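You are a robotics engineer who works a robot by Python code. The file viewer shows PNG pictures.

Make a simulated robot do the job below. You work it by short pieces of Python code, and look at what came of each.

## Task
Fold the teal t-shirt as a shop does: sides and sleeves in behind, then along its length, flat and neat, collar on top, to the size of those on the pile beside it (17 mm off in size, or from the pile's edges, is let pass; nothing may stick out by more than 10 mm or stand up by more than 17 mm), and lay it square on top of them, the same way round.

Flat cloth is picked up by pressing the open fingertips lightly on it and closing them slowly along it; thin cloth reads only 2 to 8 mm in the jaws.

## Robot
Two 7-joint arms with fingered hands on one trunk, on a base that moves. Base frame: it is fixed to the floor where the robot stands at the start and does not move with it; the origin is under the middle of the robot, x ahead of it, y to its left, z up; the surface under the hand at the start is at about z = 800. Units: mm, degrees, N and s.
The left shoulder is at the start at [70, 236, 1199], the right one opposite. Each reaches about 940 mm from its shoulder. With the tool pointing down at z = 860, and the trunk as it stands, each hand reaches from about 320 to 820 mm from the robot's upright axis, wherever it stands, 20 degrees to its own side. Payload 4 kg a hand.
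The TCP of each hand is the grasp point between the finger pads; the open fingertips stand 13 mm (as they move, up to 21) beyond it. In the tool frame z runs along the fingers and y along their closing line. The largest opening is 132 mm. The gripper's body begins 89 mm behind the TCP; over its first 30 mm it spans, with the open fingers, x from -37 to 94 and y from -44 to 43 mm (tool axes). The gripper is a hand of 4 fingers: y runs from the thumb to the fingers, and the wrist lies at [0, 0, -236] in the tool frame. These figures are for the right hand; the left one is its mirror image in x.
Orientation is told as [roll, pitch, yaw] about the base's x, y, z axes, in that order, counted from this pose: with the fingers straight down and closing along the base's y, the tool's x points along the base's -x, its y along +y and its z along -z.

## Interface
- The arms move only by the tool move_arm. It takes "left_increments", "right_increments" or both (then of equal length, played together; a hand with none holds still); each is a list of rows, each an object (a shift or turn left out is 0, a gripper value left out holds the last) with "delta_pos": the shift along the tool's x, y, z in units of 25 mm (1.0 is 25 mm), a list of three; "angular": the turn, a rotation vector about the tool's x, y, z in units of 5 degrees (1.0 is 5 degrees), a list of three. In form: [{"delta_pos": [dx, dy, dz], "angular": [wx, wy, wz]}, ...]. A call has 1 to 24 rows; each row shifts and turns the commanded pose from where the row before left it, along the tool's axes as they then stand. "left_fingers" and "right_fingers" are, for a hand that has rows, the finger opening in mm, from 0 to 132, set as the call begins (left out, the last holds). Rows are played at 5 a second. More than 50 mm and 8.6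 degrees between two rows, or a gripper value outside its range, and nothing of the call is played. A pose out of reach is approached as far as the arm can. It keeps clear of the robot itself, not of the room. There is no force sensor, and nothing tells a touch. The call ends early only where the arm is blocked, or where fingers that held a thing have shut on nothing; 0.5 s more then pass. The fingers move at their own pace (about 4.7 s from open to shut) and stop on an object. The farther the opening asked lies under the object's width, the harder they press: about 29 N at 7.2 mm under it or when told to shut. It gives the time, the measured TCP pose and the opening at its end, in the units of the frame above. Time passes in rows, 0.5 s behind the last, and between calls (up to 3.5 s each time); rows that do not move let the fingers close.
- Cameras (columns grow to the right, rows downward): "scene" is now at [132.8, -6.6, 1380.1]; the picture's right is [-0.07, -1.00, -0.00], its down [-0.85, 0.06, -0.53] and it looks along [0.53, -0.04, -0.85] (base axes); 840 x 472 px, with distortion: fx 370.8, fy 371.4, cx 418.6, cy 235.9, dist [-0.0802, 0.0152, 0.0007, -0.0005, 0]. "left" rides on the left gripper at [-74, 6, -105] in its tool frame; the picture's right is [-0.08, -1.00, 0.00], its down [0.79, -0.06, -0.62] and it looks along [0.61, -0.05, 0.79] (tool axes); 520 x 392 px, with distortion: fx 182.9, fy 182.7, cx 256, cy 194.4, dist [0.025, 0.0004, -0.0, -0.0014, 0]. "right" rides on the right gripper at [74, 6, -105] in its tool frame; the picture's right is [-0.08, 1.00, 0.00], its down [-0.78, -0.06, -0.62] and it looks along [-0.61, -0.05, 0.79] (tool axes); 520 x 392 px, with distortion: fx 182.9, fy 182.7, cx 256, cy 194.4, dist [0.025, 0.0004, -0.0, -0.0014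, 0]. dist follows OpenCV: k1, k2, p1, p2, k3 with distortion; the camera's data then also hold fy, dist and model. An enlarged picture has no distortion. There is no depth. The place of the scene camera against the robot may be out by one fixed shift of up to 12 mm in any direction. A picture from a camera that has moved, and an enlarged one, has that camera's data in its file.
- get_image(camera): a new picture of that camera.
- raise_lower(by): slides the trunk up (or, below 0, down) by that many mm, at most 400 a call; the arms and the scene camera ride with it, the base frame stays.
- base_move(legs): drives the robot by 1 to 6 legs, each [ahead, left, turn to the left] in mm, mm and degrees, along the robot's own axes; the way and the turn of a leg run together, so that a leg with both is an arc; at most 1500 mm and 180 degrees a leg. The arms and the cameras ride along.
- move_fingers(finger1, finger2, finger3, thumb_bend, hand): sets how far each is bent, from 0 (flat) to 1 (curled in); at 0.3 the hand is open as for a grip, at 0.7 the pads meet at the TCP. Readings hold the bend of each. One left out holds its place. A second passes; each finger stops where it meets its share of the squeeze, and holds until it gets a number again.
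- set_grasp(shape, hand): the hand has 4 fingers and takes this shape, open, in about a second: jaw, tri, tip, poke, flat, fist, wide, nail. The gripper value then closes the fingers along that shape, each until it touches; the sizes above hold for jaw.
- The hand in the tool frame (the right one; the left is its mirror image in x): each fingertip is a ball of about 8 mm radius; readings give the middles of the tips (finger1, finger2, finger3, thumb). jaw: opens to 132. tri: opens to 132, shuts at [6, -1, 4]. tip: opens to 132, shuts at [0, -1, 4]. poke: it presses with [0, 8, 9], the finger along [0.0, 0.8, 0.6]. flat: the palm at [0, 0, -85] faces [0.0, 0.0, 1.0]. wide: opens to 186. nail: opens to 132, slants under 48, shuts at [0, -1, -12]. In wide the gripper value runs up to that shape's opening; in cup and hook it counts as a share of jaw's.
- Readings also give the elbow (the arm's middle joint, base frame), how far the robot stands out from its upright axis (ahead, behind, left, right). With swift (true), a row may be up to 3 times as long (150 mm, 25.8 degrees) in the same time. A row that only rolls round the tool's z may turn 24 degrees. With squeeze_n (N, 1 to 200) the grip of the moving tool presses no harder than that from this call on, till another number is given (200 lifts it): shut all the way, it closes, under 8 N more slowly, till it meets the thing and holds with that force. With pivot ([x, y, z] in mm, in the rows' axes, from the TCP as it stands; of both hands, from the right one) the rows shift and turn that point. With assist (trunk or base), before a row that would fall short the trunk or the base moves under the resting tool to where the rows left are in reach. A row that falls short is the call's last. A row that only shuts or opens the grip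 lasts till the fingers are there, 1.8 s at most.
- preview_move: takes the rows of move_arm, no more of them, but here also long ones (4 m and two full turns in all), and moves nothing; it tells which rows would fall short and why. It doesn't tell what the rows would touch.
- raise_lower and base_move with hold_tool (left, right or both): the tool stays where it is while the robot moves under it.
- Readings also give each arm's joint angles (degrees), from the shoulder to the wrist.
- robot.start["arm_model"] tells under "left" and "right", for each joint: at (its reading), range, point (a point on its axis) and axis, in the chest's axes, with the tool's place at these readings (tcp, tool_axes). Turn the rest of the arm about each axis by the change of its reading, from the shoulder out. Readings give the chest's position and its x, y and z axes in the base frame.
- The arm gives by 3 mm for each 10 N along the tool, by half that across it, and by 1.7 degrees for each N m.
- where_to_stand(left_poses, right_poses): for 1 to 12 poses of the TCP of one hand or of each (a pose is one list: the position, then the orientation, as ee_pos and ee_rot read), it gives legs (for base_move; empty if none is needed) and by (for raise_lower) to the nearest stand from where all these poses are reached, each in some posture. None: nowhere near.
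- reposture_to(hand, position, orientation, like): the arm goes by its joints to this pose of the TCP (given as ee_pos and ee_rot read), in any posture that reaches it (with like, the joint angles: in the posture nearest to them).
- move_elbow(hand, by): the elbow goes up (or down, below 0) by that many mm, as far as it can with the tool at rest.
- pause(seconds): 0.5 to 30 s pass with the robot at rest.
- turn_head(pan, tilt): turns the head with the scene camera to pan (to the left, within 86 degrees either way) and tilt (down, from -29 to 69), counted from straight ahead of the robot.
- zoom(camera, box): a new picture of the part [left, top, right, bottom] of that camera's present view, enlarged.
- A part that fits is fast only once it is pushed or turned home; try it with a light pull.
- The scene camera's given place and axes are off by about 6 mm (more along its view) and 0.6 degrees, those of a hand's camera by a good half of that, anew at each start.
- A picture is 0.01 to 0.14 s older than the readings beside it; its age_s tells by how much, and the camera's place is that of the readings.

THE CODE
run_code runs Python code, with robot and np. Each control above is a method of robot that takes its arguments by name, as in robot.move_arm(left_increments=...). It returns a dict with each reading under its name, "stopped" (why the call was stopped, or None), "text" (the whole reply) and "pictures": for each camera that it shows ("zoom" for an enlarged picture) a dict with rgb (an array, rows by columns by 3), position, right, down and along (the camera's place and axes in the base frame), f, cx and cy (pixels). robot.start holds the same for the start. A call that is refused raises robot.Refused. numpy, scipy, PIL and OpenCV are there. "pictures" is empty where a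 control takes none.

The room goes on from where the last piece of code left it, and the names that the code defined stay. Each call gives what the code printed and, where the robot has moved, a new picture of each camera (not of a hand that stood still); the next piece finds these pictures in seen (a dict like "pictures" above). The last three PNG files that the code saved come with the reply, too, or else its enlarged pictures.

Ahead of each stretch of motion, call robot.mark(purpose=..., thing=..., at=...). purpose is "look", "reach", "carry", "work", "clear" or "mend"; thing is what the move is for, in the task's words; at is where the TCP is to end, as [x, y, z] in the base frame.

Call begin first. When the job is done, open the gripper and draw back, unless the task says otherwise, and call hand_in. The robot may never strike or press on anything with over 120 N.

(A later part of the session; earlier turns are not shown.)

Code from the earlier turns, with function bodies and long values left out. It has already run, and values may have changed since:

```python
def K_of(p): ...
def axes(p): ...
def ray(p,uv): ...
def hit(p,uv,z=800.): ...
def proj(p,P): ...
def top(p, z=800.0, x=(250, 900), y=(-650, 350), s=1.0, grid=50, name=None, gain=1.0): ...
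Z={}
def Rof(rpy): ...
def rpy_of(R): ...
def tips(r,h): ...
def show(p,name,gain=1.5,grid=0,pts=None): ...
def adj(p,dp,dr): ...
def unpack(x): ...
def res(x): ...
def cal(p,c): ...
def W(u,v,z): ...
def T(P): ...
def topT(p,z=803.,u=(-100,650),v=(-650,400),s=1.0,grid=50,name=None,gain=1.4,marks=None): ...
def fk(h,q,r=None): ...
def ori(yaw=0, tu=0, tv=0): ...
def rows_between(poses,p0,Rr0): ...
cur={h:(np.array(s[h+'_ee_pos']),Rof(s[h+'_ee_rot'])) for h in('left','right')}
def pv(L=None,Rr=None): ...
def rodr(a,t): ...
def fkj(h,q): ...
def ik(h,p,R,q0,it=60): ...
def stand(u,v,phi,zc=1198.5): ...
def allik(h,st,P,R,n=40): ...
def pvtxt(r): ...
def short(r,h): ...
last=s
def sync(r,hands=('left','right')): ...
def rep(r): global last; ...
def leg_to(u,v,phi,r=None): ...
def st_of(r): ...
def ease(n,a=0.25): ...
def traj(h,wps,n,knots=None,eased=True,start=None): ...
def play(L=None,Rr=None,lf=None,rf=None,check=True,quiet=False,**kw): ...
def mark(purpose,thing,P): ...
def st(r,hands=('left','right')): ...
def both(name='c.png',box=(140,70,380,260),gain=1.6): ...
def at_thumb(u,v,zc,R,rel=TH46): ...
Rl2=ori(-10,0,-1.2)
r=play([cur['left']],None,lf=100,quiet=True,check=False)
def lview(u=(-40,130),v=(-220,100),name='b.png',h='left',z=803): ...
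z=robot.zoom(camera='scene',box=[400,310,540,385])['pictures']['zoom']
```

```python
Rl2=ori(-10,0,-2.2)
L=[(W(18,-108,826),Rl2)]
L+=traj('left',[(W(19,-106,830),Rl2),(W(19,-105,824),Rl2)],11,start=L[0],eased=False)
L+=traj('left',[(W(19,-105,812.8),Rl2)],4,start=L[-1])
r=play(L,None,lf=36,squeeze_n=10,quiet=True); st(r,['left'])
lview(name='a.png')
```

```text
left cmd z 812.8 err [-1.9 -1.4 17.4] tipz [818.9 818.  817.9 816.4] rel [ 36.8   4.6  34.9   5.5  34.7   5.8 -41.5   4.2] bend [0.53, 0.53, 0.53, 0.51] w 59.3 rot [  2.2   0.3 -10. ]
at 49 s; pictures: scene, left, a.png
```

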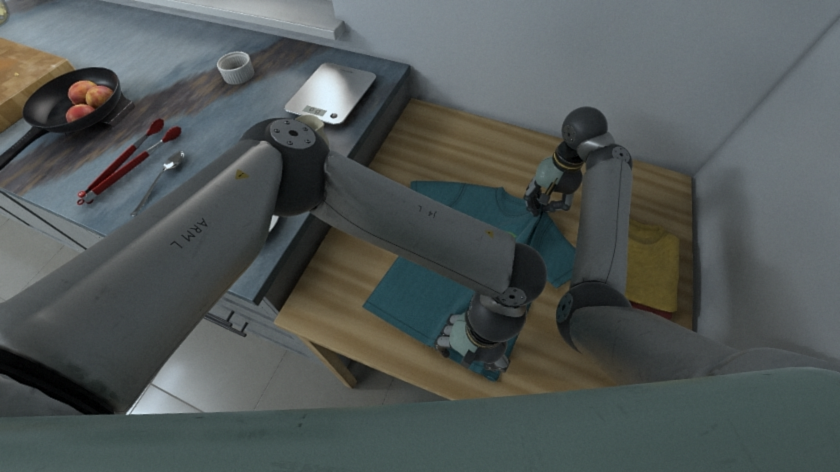

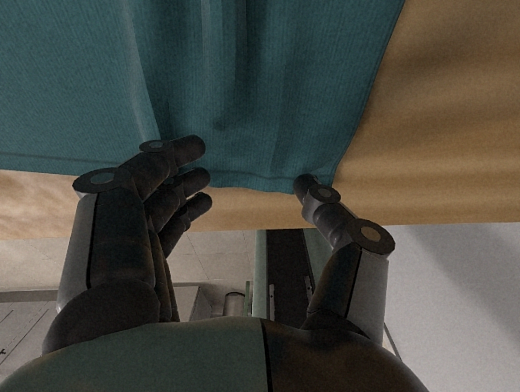

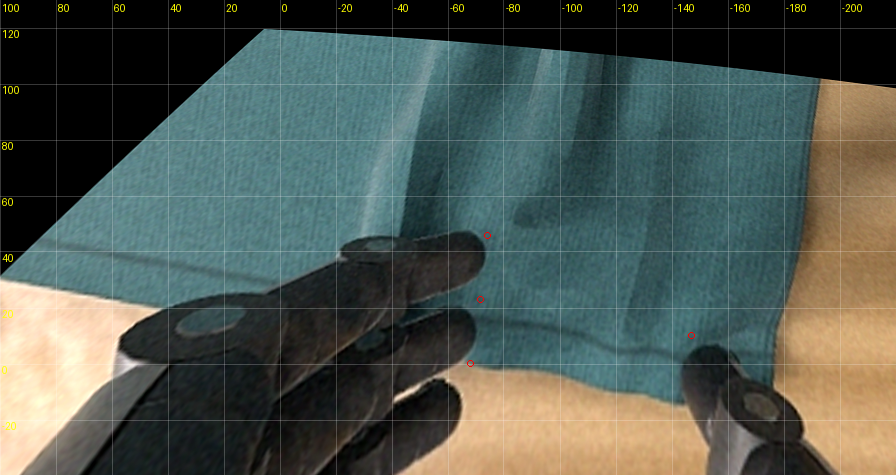

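```python
print(last['stopped']); print(last['text'][:400])
print([np.round(T(p[0]),1).tolist() for p in L])
cur['left']=(np.array(last['left_ee_pos'])-(W(-1.9,0,1.3)-W(0,0,0)),Rl2)
print(T(cur['left'][0]))
r=play(traj('left',[(W(19,-107,818),Rl2)],5),None,lf=36,quiet=True); st(r,['left']); print(r['stopped'])
```

```text
stopped in row 5 (left hand): the held thing left the tool; the commanded pose is now the measured one
clock: 49.1
left_ee_pos: [362.8, -137.0, 830.2]
left_ee_rot: [2.2, 0.3, -20.2]
left_grip_width: 59.3
left_shape: jaw
left_bend: [0.53, 0.53, 0.53, 0.51]
left_fingertips: [[-22.9, 36.8, 4.6], [0.1, 34.9, 5.5], [23.2, 34.7, 5.8], [-0.2, -41.5, 4.2]]
left_joint angles: [75.3, -15.7, -116.8, 93.4, -70.4, -16.0, -105.0]
left_elbow: [395.8, 109.0, 1252.9]
right_ee_pos: [724.3, -257.7, 856.8]
right_ee_ro
[[18.0, -108.0, 826.0], [18.3, -107.5, 827.5], [18.6, -107.0, 828.6], [18.8, -106.6, 829.4], [19.0, -106.2, 829.9], [19.0, -105.9, 830.0], [19.0, -105.7, 829.8], [19.0, -105.5, 829.2], [19.0, -105.3, 828.4], [19.0, -105.1, 827.3], [19.0, -105.0, 825.8], [19.0, -105.0, 824.0], [19.0, -105.0, 821.8], [19.0, -105.0, 818.4], [19.0, -105.0, 815.0], [19.0, -105.0, 812.8]]
[  19.  -106.4  828.9]
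  left cmd z 818.0 err [-1.9 -0.4  1.1] tipz [807.6 805.8 807.  805.9] rel [ 25.7   4.4  26.5   6.3  25.6   5.2 -28.3   4.1] bend [0.59, 0.59, 0.59, 0.59] w 36.1 rot [  2.2   0.3 -10. ]
None
at 51 s; pictures: scene, left
```

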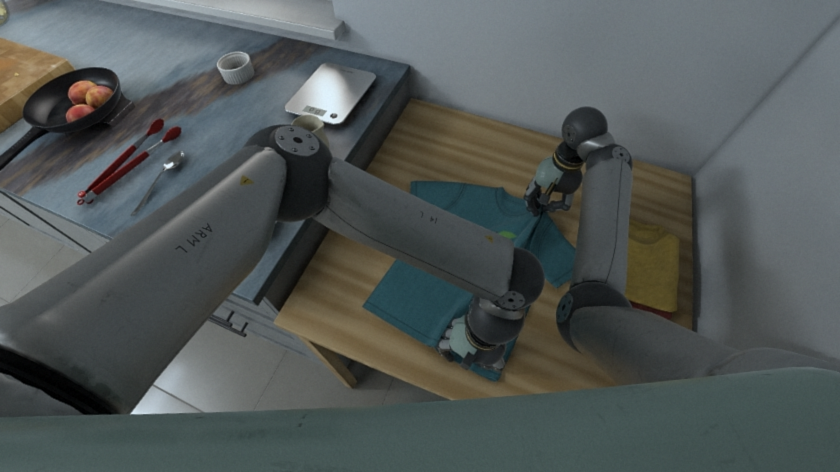

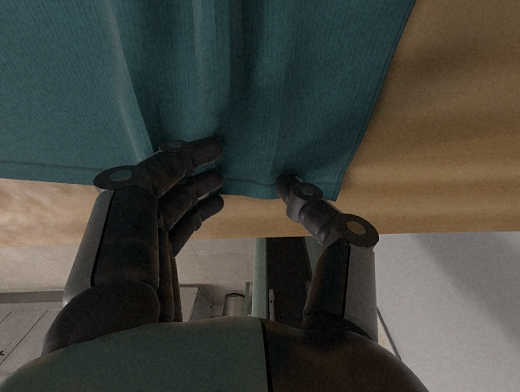

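```python
Rl2=ori(-10,0,-1.8)
r=play(traj('left',[(W(19,-107,813.2),Rl2)],2),None,quiet=True,check=False); st(r,['left']); print(r['stopped'])
r=play([cur['left']],None,lf=0,squeeze_n=10,quiet=True,check=False); st(r,['left']); print(r['stopped'],r['clock'])
z=robot.zoom(camera='left',box=[180,90,350,230])['pictures']['zoom']; show(z,'a.png',gain=2.4)
z=robot.zoom(camera='scene',box=[420,320,540,385])['pictures']['zoom']; show(z,'c.png',gain=2.0)
```

```text
left cmd z 813.2 err [-2.5 -0.3  3. ] tipz [804.5 802.7 803.8 803.3] rel [ 25.7   4.4  26.5   6.3  25.6   5.2 -28.3   4.1] bend [0.59, 0.59, 0.59, 0.59] w 36.0 rot [  1.7   0.2 -10. ]
None
  left cmd z 813.2 err [-2.7 -0.8  3.3] tipz [803.5 801.9 803.9 804.4] rel [ -2.6   4.9   5.8   6.8   0.3   4.7 -12.1   3.7] bend [0.74, 0.7, 0.73, 0.69] w 0.0 rot [  1.7   0.1 -10. ]
None 53.8
at 54 s; pictures: scene, left, a.png, c.png
```

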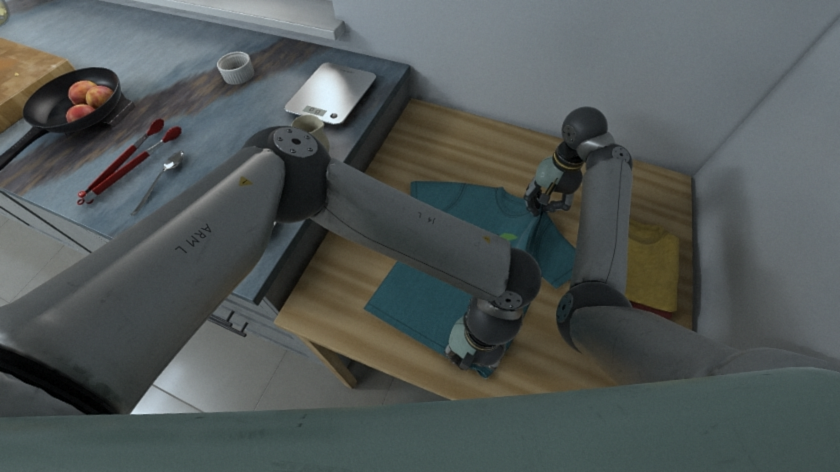

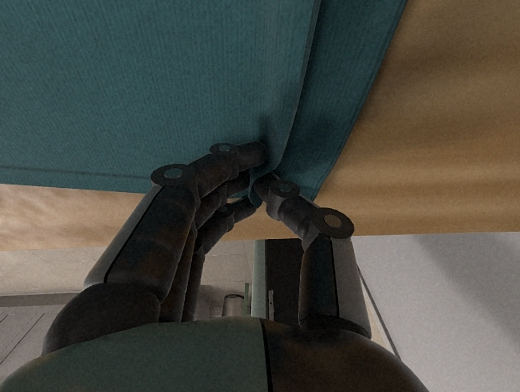

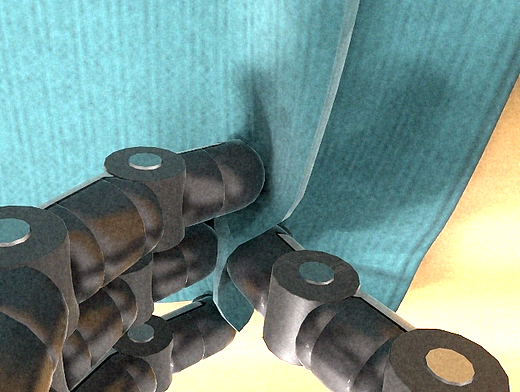

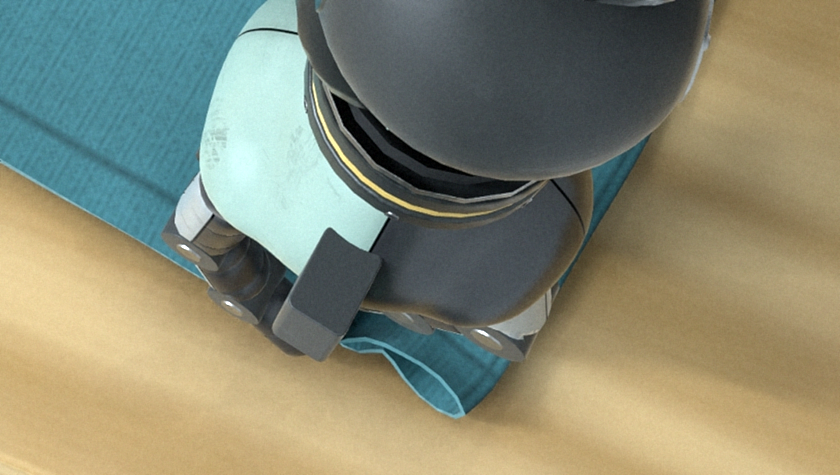

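```python
mark('work','teal t-shirt',W(400,-60,1170))
r=play(traj('left',[(W(19,-106,850),ori(-7,0,-1)),(W(22,-95,915),ori(0,0,0))],12,knots=[0,.4,1]),traj('right',[(W(395,-150,872),ori(-7,0,-1)),(W(400,-95,919),ori(0,0,0))],12,knots=[0,.4,1]),quiet=True); st(r); print(r['stopped'])
both(box=(60,0,460,300))
z=robot.zoom(camera='scene',box=[380,280,560,385])['pictures']['zoom']; show(z,'b.png',gain=1.8)
```

```text
left cmd z 915.0 err [-2.6 -0.3  1. ] tipz [905.7 901.4 904.  904.3] rel [ -3.6   2.3   7.8   6.6  -1.9   4.  -12.1   3.7] bend [0.74, 0.7, 0.74, 0.7] w 0.0 rot [ 0.1  0.  -0.2]
  right cmd z 919.0 err [ 0.7  1.5 -0.1] tipz [906.7 905.5 908.3 910.1] rel [ 6.3  4.2  9.6  5.4  6.5  2.7 -7.5  0.8] bend [0.71, 0.69, 0.71, 0.68] w 6.2 rot [ 0.1 -0.1 -0.3]
None
at 57 s; pictures: scene, right, left, c.png, b.png
```

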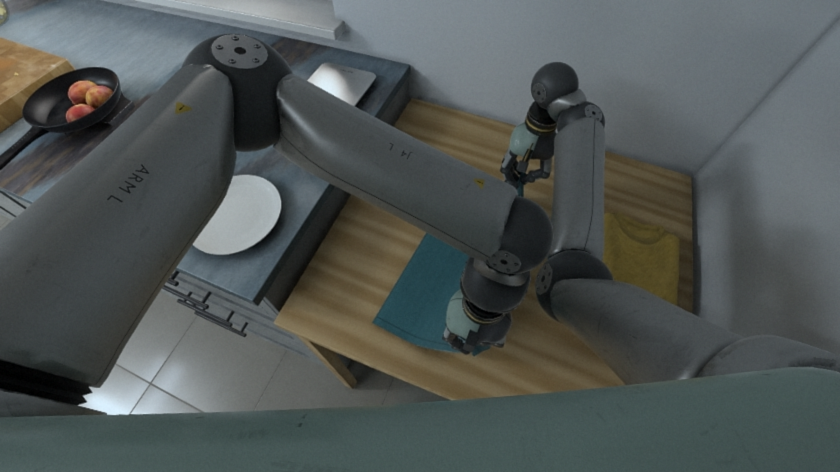

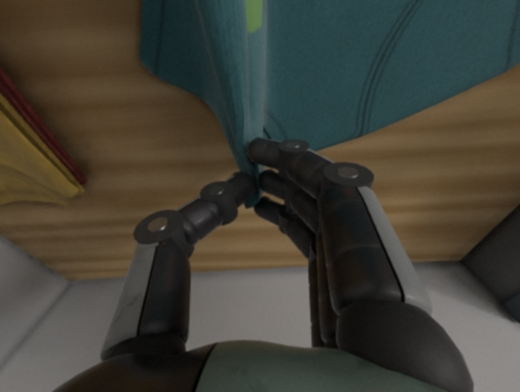

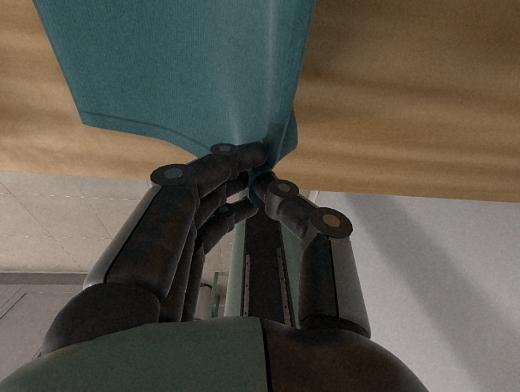

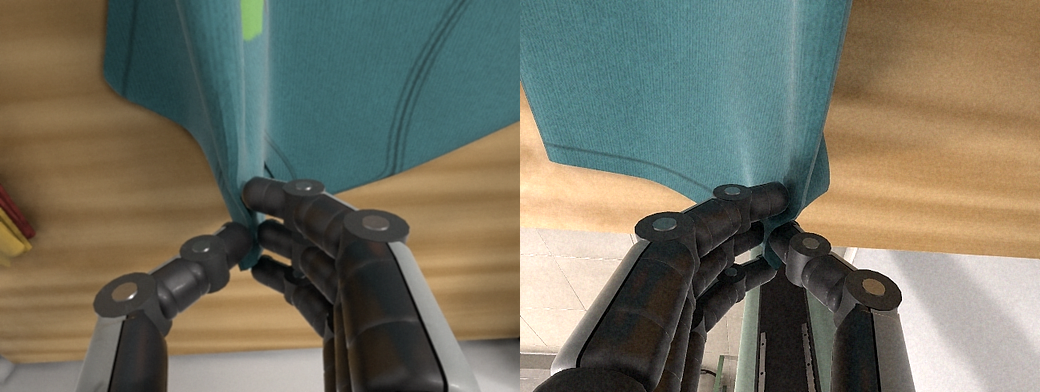

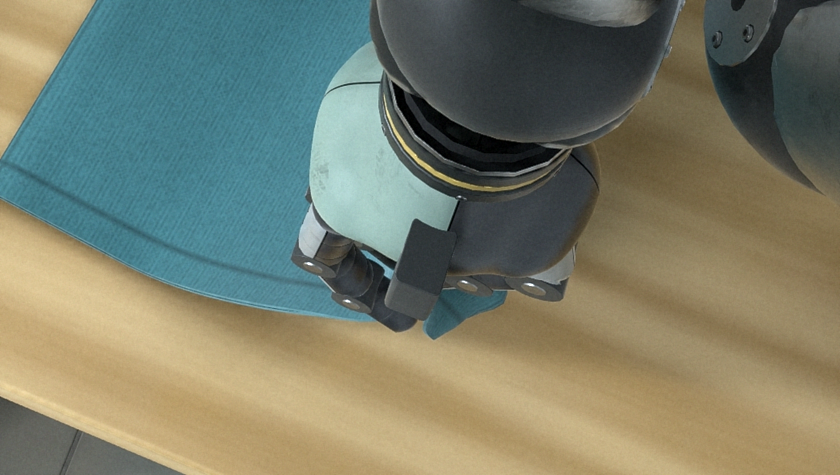

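```python
def shift_cmd(dz):
    for h in cur: cur[h]=(cur[h][0]+np.array([0,0,dz]),cur[h][1])
z0=last['chest position'][2]
r=robot.raise_lower(by=108); shift_cmd(r['chest position'][2]-z0); rep(r)
r=play(traj('left',[(W(22,-85,1170),ori(0,0,0))],12),traj('right',[(W(399,-85,1174),ori(0,-27,0))],12)); 
if r: st(r)
both(box=(0,0,520,392),gain=1.4)
```

```text
t 58.9 base T [-294.1 -124.3] 24.9 chest z 1457.5 out [690.0, 290.0, 300.0, 360.0]
 left: T [  19.8  -95.6 1023.2] err [-2.2 -0.6 -0.2] rot [ 0.   0.  -0.3] w 0.0 elb [  17.  168. 1436.] q [  88.  -12. -111.  106.  -71.   -8.  -88.]
 right: T [ 401.3  -94.3 1026.4] err [ 1.3  0.7 -1. ] rot [ 0.1 -0.1 -0.3] w 6.2 elb [  78. -200. 1198.] q [  37.   -3.   19.   70.  -45. -110.  -35.]
t 62.9 base T [-294.1 -124.3] 24.9 chest z 1456.3 out [680.0, 290.0, 300.0, 340.0]
 left: T [  20.   -85.5 1170. ] err [-2.  -0.5  0. ] rot [ 0.3  0.1 -0.1] w 0.0 elb [  -7.  182. 1578.] q [ 112.   -8. -100.  117.  -68.   13.  -79.]
 right: T [ 399.8  -84.5 1173.4] err [ 0.8  0.5 -0.6] rot [  0.2 -27.1  -0.2] w 6.2 elb [  64. -266. 1169.] q [  29.    8.   -8.  106.   -8. -110.  -52.]
  left cmd z 1170.0 err [-2.  -0.5  0. ] tipz [1159.6 1155.4 1159.4 1158.2] rel [ -3.6   2.3   7.8   6.6  -1.4   2.6 -12.1   3.7] bend [0.74, 0.7, 0.74, 0.7] w 0.0 rot [ 0.3  0.1 -0.1]
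  right cmd z 1174.0 err [ 0.8  0.5 -0.6] tipz [1151.3 1160.7 1173.4 1164.3] rel [ 6.3  4.2  9.6  5.4  6.5  2.7 -7.5  0.8] bend [0.71, 0.69, 0.71, 0.68] w 6.2 rot [  0.2 -27.1  -0.2]
at 63 s; pictures: scene, right, left, c.png
```

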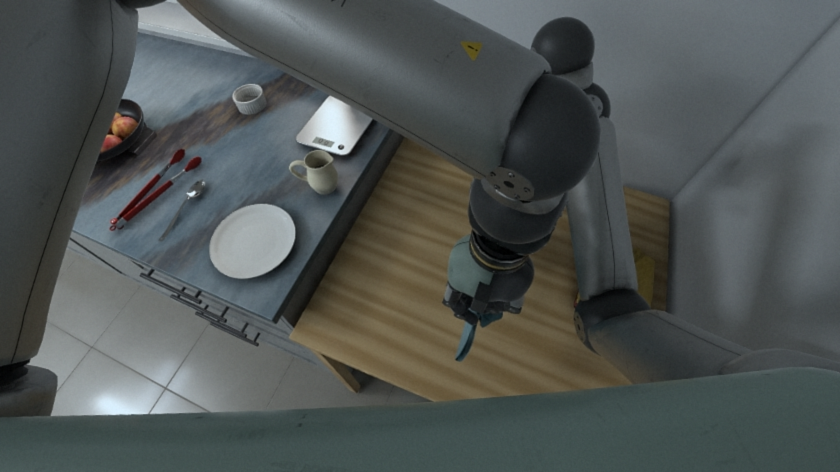

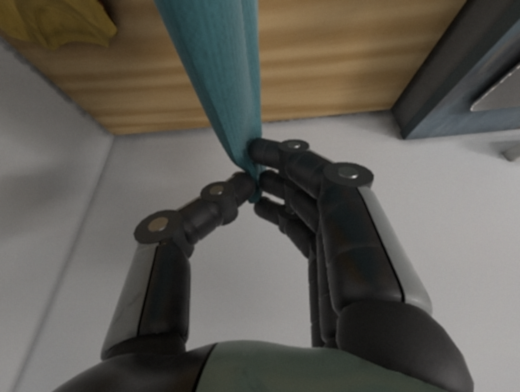

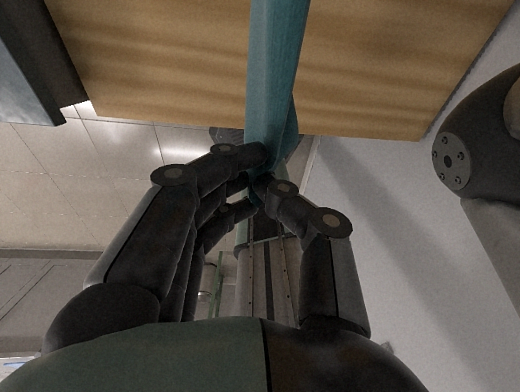

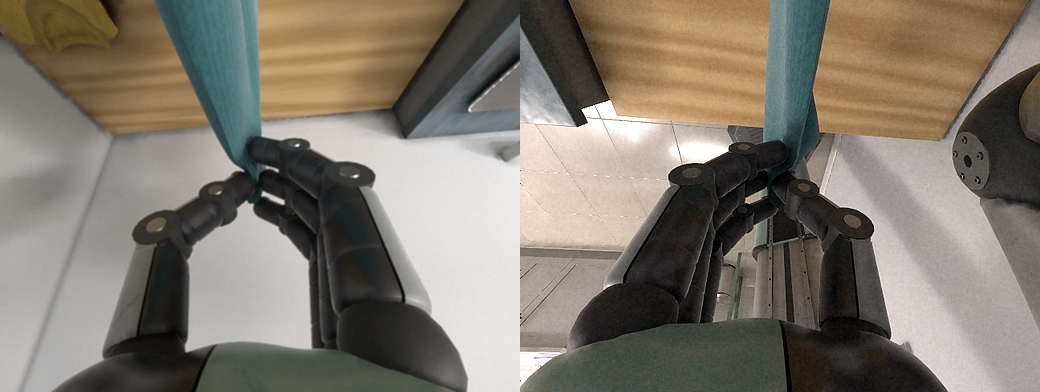

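```python
z=robot.zoom(camera='scene',box=[400,270,560,380])['pictures']['zoom']; show(z,'a.png',gain=1.8,grid=50)
pc=cal(z,'scene'); print(T(pc['position']))
pts=[W(u,-86,zz) for u in(0,-20) for zz in(1160,1090,1000,910)]
print(proj(pc,pts))
for ve,tu in((100,-12),(120,-18),(135,-22)):
    path=[(-40,1150,-25),(30,1075,-20),(ve,1000,tu),(ve,970,tu),(ve-90,890,-12),(ve-182,825,-8)]
    r=pv([(W(22,v,z),ori(0,0,0)) for v,z,tu in path]+[(W(22,ve-182,825),ori(0,0,-20))],[(W(399,v,z+4),ori(0,tu,0)) for v,z,tu in path]+[(W(399,ve-182,829),ori(0,-8,-20))])
    print(ve,pvtxt(r))
```

```text
[-178.9  -76.1 1641.9]
[[377.8 215.6]
 [352.5 279.9]
 [326.9 344.8]
 [306.9 395.7]
 [358.9 273.4]
 [335.2 332.6]
 [311.4 392.1]
 [292.8 438.5]]
100 left hand would fall short: row 7 (row 7: the arm would meet the robot's body; short by 0.0 mm and 9.0 degrees; another posture of the arm reaches the last pose; with assist the robot looks for a pl
120 left hand would fall short: row 7 (row 7: the arm would meet the robot's body; short by 0.0 mm and 5.0 degrees; another posture of the arm reaches the last pose; with assist the robot looks for a pl
135 left hand would fall short: row 7 (row 7: the arm would meet the robot's body; short by 0.0 mm and 3.0 degrees; another posture of the arm reaches the last pose; with assist the robot looks for a pl
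at 64 s; pictures: scene, a.png
```

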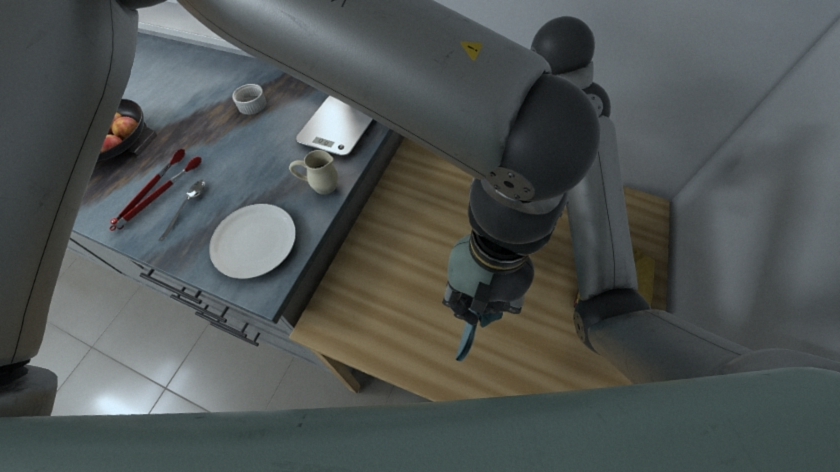

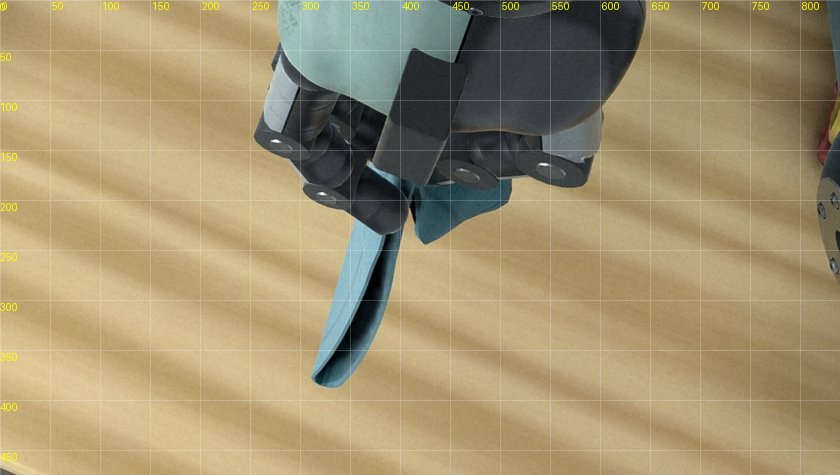

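```python
def pair(path,n,du=377,knots=None,u0=22,eased=True):
    # path rows: v, z, lean of the right wrist in u, lean of both wrists in v
    L=[(W(u0,v,z),ori(0,0,tv)) for v,z,tu,tv in path]; Rr=[(W(u0+du,v,z+4),ori(0,tu,tv)) for v,z,tu,tv in path]
    if knots is None:
        P=np.array([cur['left'][0]]+[a[0] for a in L]); knots=np.r_[0,np.cumsum(np.linalg.norm(np.diff(P,axis=0),axis=1))]
    return traj('left',L,n,knots=knots,eased=eased),traj('right',Rr,n,knots=knots,eased=eased)
mark('work','teal t-shirt',W(399,130,990))
L,Rr=pair([(-55,1150,-25,0),(10,1112,-22,0),(112,1018,-20,0),(130,986,-20,0)],22)
r=play(L,Rr)
if r: st(r)
both(box=(0,0,520,392),gain=1.4)
```

```text
t 69.2 base T [-294.1 -124.3] 24.9 chest z 1457.5 out [770.0, 290.0, 410.0, 300.0]
 left: T [ 20.5 130.  985.7] err [-1.5 -0.  -0.3] rot [-0.1  0.1 -0.2] w 0.0 elb [ -66.  349. 1456.] q [  93.   20. -126.  116.  -57.  -12. -114.]
 right: T [399.6 131.7 989.7] err [ 0.6  1.7 -0.3] rot [  0.1 -20.2   0. ] w 6.2 elb [  85. -149. 1233.] q [ 45.  -6. -30.  50.  -2. -79. -35.]
  left cmd z 986.0 err [-1.5 -0.  -0.3] tipz [975.4 971.1 975.1 974. ] rel [ -3.6   2.3   7.8   6.6  -1.4   2.6 -12.1   3.7] bend [0.74, 0.7, 0.74, 0.7] w 0.0 rot [-0.1  0.1 -0.2]
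  right cmd z 990.0 err [ 0.6  1.7 -0.3] tipz [969.9 976.7 986.6 980.7] rel [ 6.3  4.2  9.6  5.4  5.   3.5 -7.5  0.8] bend [0.71, 0.69, 0.71, 0.68] w 6.2 rot [  0.1 -20.2   0. ]
at 69 s; pictures: scene, right, left, c.png
```

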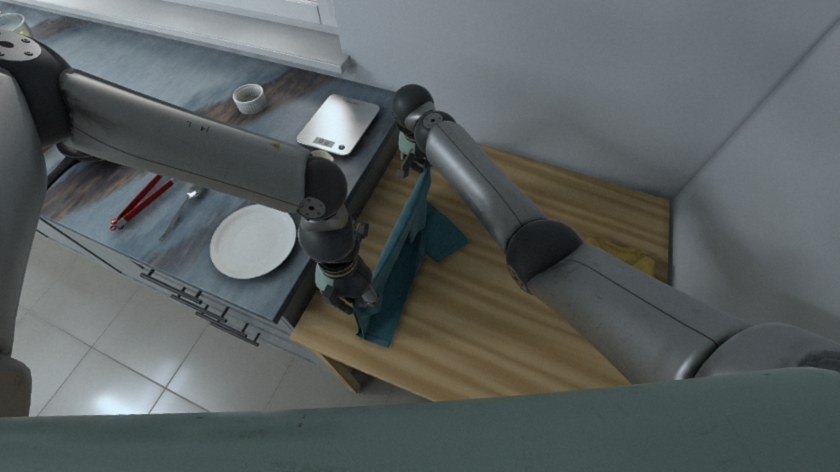

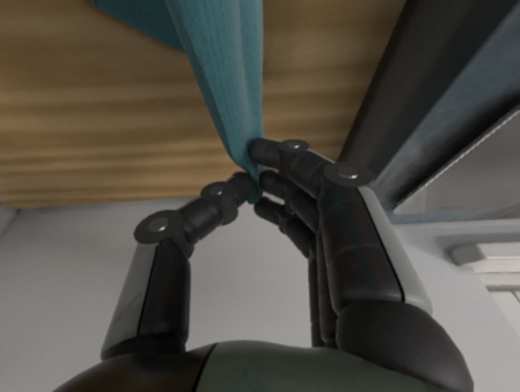

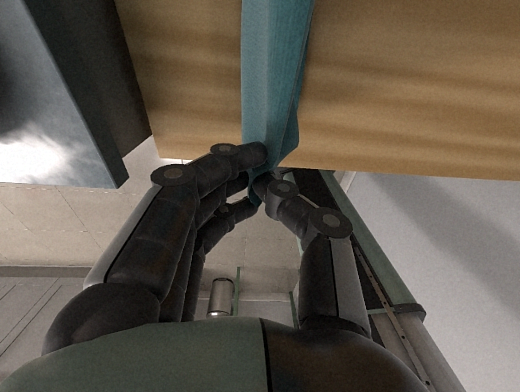

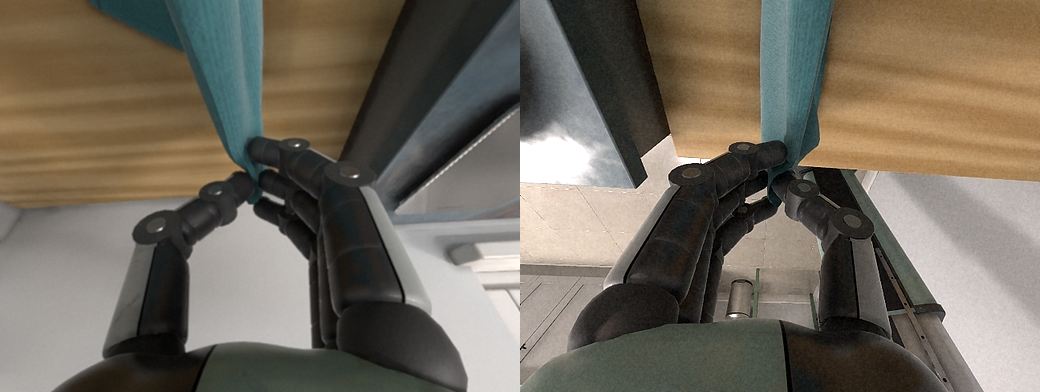

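```python
z=robot.zoom(camera='scene',box=[300,150,500,360])['pictures']['zoom']
z1=robot.zoom(camera='scene',box=[350,160,480,275])['pictures']['zoom']; show(z1,'a.png',gain=2.0)
z2=robot.zoom(camera='scene',box=[320,250,450,355])['pictures']['zoom']; show(z2,'b.png',gain=2.0)
topT(cal(z,'scene'),u=(-60,520),v=(-120,240),s=1.6,grid=20,name='c.png',gain=1.8)
Z['lay1']=z;Z['lay1a']=z1;Z['lay1b']=z2
```

```text
at 70 s; pictures: a.png, b.png, c.png
```

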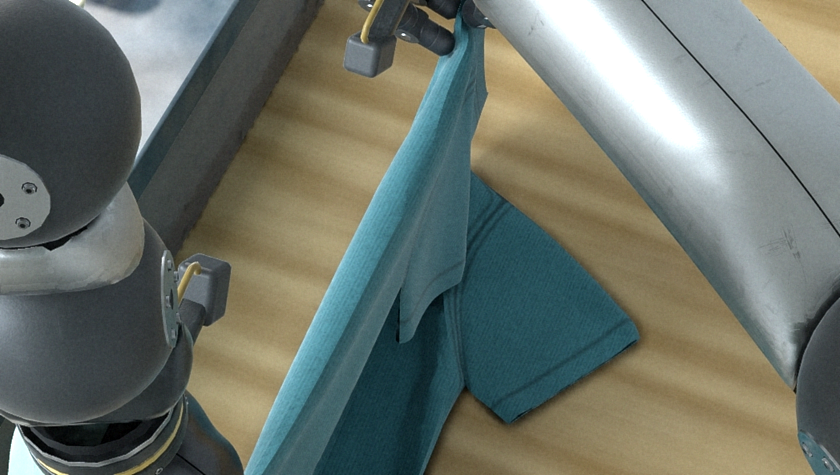

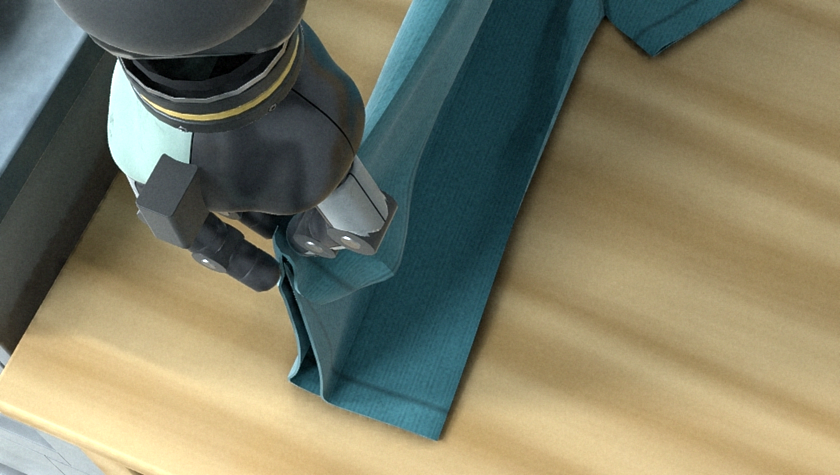

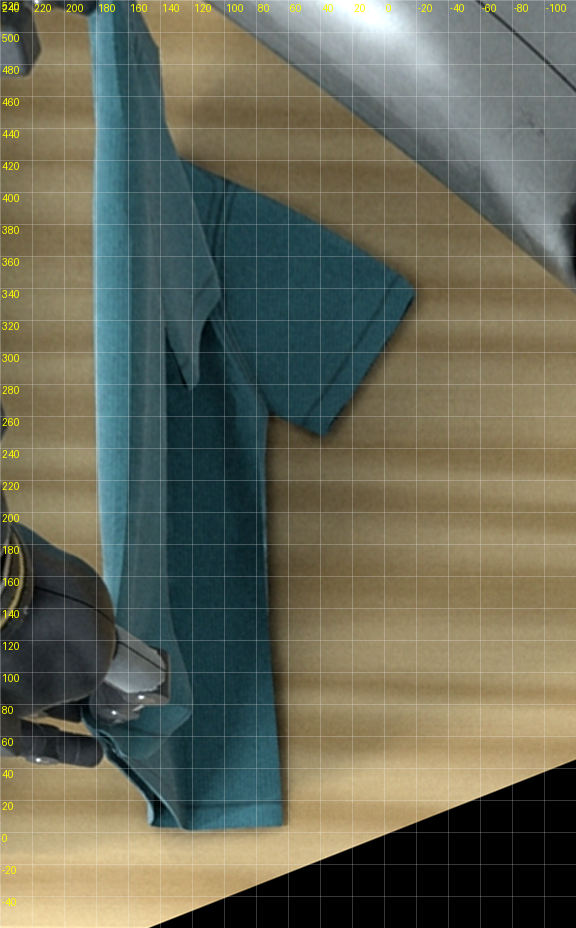

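```python
for tv in(-20,-25,-30):
    path=[(143,974,-20,0),(95,948,-17,-8),(40,893,-12,-15),(-26,826,-8,tv)]
    print(tv,pvtxt(pv([(W(22,v,z),ori(0,0,t)) for v,z,tu,t in path],[(W(399,v,z+4),ori(0,tu,t)) for v,z,tu,t in path])))
mark('work','teal t-shirt',W(399,-22,830))
L,Rr=pair([(145,975,-20,0),(128,965,-19,-3),(95,947,-17,-8),(52,905,-13,-14)],16,knots=[0,.2,.36,.6,1])
r=play(L,Rr)
if r: st(r)
z=robot.zoom(camera='scene',box=[300,150,540,380])['pictures']['zoom']
z1=robot.zoom(camera='scene',box=[370,170,520,285])['pictures']['zoom']; show(z1,'a.png',gain=2.0)
z2=robot.zoom(camera='scene',box=[335,260,475,365])['pictures']['zoom']; show(z2,'b.png',gain=2.0)
topT(cal(z,'scene'),u=(-60,520),v=(-120,240),s=1.6,grid=20,name='c.png',gain=1.8)
```

```text
-20 every row is in reach
left fingertips at the last pose, as now bent (base frame): [[402.0, -64.0, 82
-25 left hand would fall short: row 4 (row 4: the arm would meet the robot's body; short by 26.0 mm and 3.0 degrees; another posture of the arm reaches the last pose; with assist the robot looks for a p
-30 left hand would fall short: row 4 (row 4: the arm would meet the robot's body; short by 41.0 mm and 7.0 degrees; another posture of the arm reaches the last pose; with assist the robot looks for a p
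t 74.6 base T [-294.1 -124.3] 24.9 chest z 1456.8 out [740.0, 290.0, 300.0, 300.0]
 left: T [ 20.4  51.9 904.3] err [-1.6 -0.1 -0.7] rot [13.7  0.  -0.3] w 0.0 elb [  -0.  204. 1377.] q [  80.   -6. -128.   97.  -68.  -18.  -99.]
 right: T [400.3  54.1 909.4] err [1.3 2.1 0.4] rot [ 14.2 -13.1  -1.7] w 6.2 elb [  48. -202. 1175.] q [ 31.  -3.  -5.  58. -14. -69. -45.]
  left cmd z 905.0 err [-1.6 -0.1 -0.7] tipz [893.2 891.7 893.3 890.3] rel [ -3.6   2.3   7.8   6.6  -1.9   2.6 -10.9   3.5] bend [0.74, 0.69, 0.74, 0.7] w 0.0 rot [13.7  0.  -0.3]
  right cmd z 909.0 err [1.3 2.1 0.4] tipz [893.8 898.6 904.7 898.7] rel [ 6.3  4.2  9.6  5.4  5.   3.5 -7.5  0.8] bend [0.71, 0.69, 0.71, 0.69] w 6.2 rot [ 14.2 -13.1  -1.7]
at 75 s; pictures: scene, right, left, a.png, b.png, c.png
```

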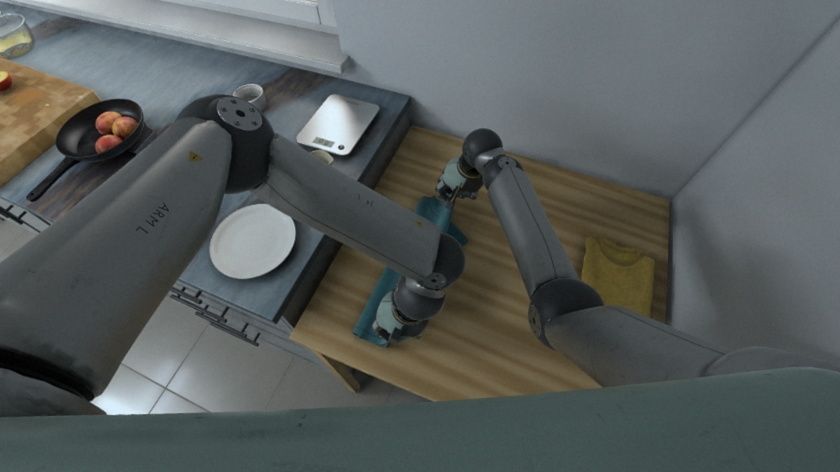

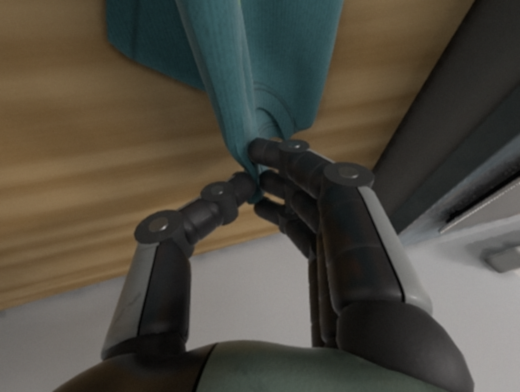

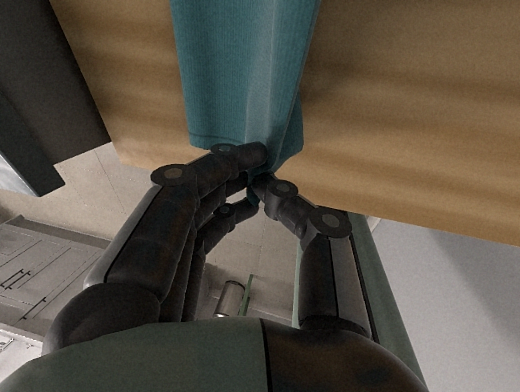

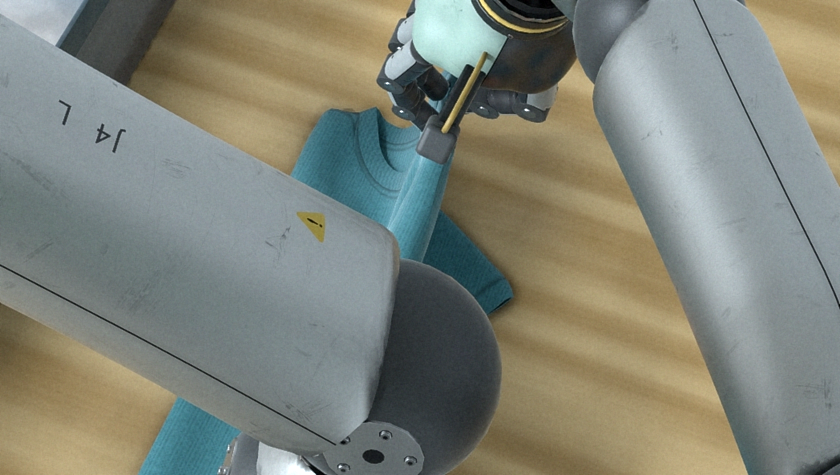

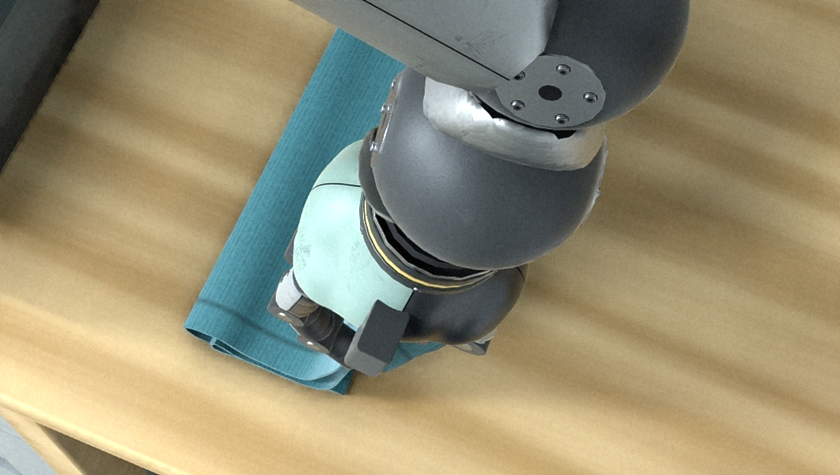

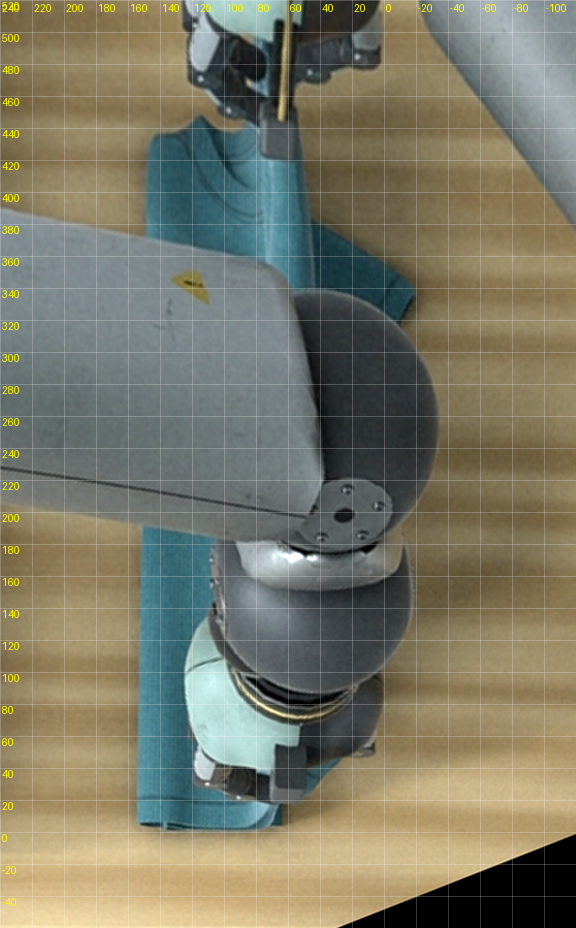

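```python
L,Rr=pair([(51,872,-11,-17),(40,860,-10,-18),(12,851,-9,-19),(-15,828,-7,-19)],14)
r=play(L,Rr)
if r: st(r)
z=robot.zoom(camera='scene',box=[300,150,540,380])['pictures']['zoom']
z2=robot.zoom(camera='scene',box=[335,270,475,375])['pictures']['zoom']; show(z2,'b.png',gain=2.0)
topT(cal(z,'scene'),z=808,u=(-60,520),v=(-120,240),s=1.6,grid=20,name='a.png',gain=1.8)
both(box=(60,0,460,300),gain=1.6)
```

```text
t 78.3 base T [-294.1 -124.3] 24.9 chest z 1458.0 out [710.0, 290.0, 310.0, 330.0]
 left: T [ 20.1 -14.4 827.9] err [-1.9  0.6 -0.1] rot [19.  -0.3 -0.1] w 0.0 elb [ -28.  115. 1281.] q [  60.  -18. -126.   70.  -75.  -25. -106.]
 right: T [400.1 -13.6 831.4] err [ 1.1  1.4 -0.6] rot [19.3 -6.8 -1.2] w 6.2 elb [  65. -228. 1180.] q [ 32.   1.   9.  42. -24. -59. -50.]
  left cmd z 828.0 err [-1.9  0.6 -0.1] tipz [815.8 816.1 816.7 813. ] rel [ -4.1   3.1   8.2   6.8  -1.9   2.6 -10.9   3.5] bend [0.75, 0.69, 0.74, 0.7] w 0.0 rot [19.  -0.3 -0.1]
  right cmd z 832.0 err [ 1.1  1.4 -0.6] tipz [818.8 821.5 824.6 820.1] rel [ 6.3  4.2  9.6  5.4  5.   3.5 -7.5  0.8] bend [0.71, 0.69, 0.71, 0.69] w 6.2 rot [19.3 -6.8 -1.2]
at 78 s; pictures: scene, right, left, b.png, a.png, c.png
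```

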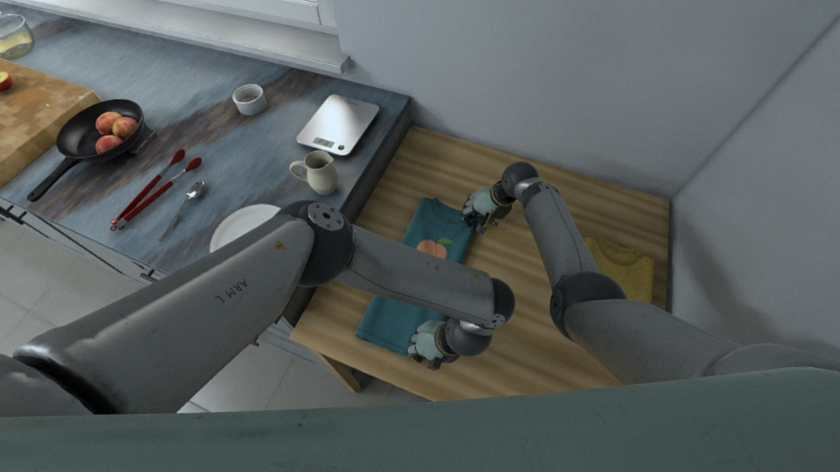

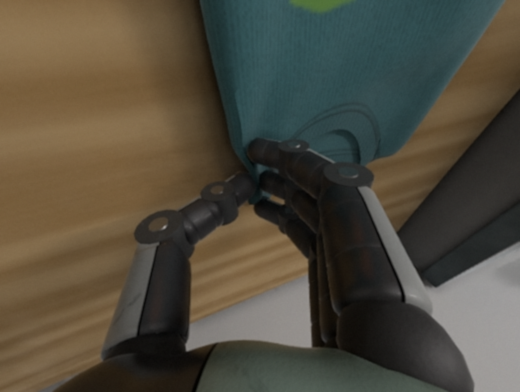

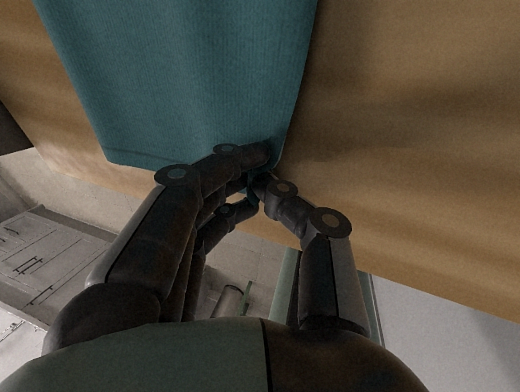

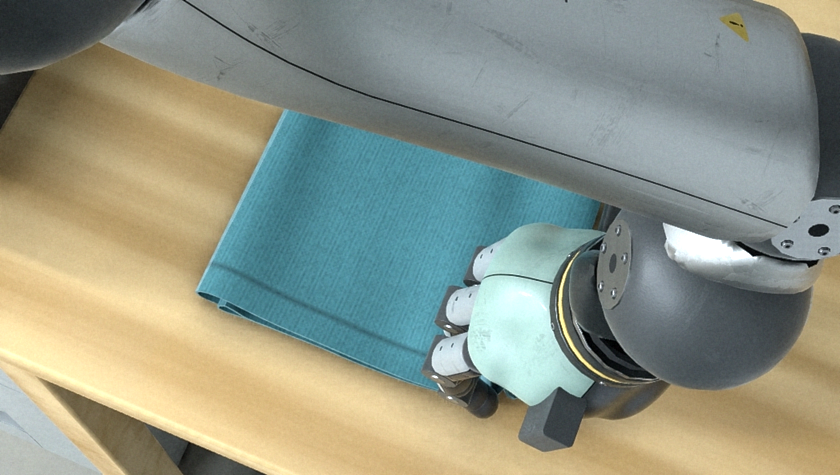

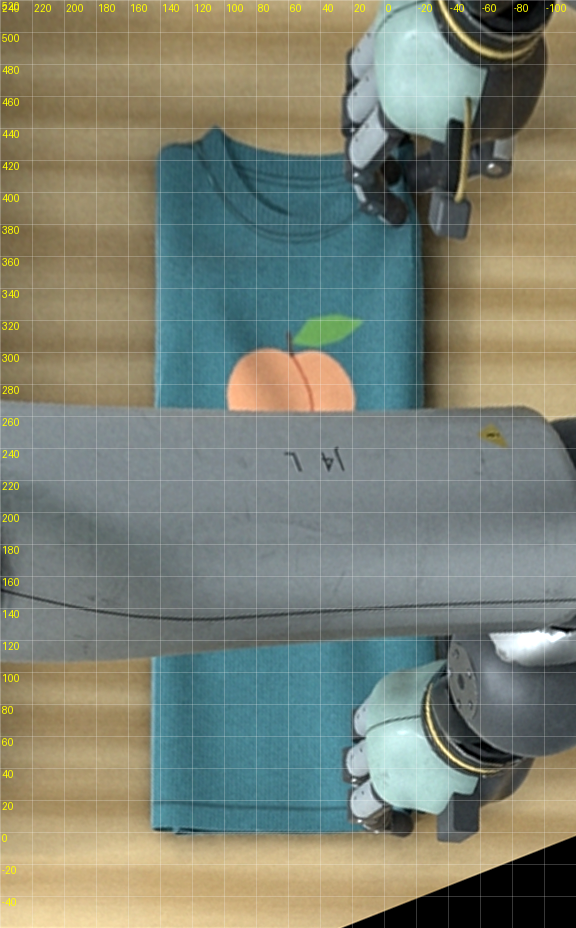

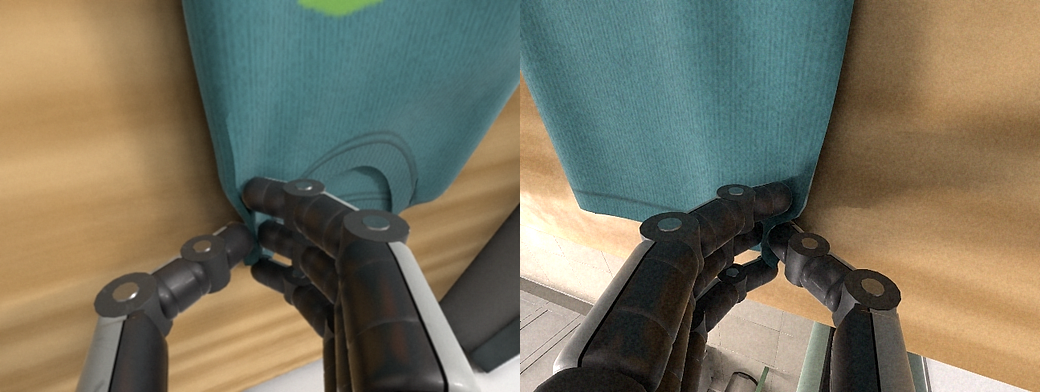

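```python
mark('clear','teal t-shirt',W(399,-40,880))
L,Rr=pair([(-16,825,-6,-19)],2)
L+= [L[-1]]*4; Rr+=[Rr[-1]]*4
r=play(L,Rr,lf=34,rf=34,check=False,quiet=True); st(r); print(r['stopped'])
L,Rr=pair([(-24,842,-6,-17),(-32,885,-8,-10)],7)
r=play(L,Rr,lf=50,rf=50)
z=robot.zoom(camera='scene',box=[300,150,540,380])['pictures']['zoom']
z2=robot.zoom(camera='scene',box=[335,270,475,375])['pictures']['zoom']; show(z2,'b.png',gain=2.0)
topT(cal(z,'scene'),z=808,u=(-60,520),v=(-120,240),s=1.6,grid=20,name='a.png',gain=1.8)
both(box=(60,0,460,300),gain=1.6)
```

```text
left cmd z 825.0 err [-1.6  0.1 -0.6] tipz [820.7 819.9 819.2 805.3] rel [ 25.6   4.4  24.8   4.8  24.7   5.4 -26.6   2.6] bend [0.6, 0.6, 0.6, 0.6] w 34.2 rot [19.  -0.3 -0.1]
  right cmd z 829.0 err [1.5 1.8 0. ] tipz [821.2 823.5 827.8 808.7] rel [ 24.5   5.6  25.4   6.2  25.7   4.4 -25.7   4.2] bend [0.6, 0.6, 0.6, 0.6] w 32.9 rot [19.1 -6.2 -1.2]
None
t 81.5 base T [-294.1 -124.3] 24.9 chest z 1457.9 out [710.0, 290.0, 300.0, 310.0]
 left: T [ 19.8 -31.3 884.3] err [-2.2  0.7 -0.7] rot [10.2  0.  -0.2] w 49.4 elb [ -15.  166. 1314.] q [  67.  -10. -118.   87.  -75.  -24. -103.]
 right: T [399.7 -30.6 889.5] err [0.7 1.4 0.5] rot [10.1 -8.  -0.6] w 49.2 elb [  50. -235. 1168.] q [ 28.   1.   3.  59. -24. -75. -44.]
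at 81 s; pictures: scene, right, left, b.png, a.png, c.png
```

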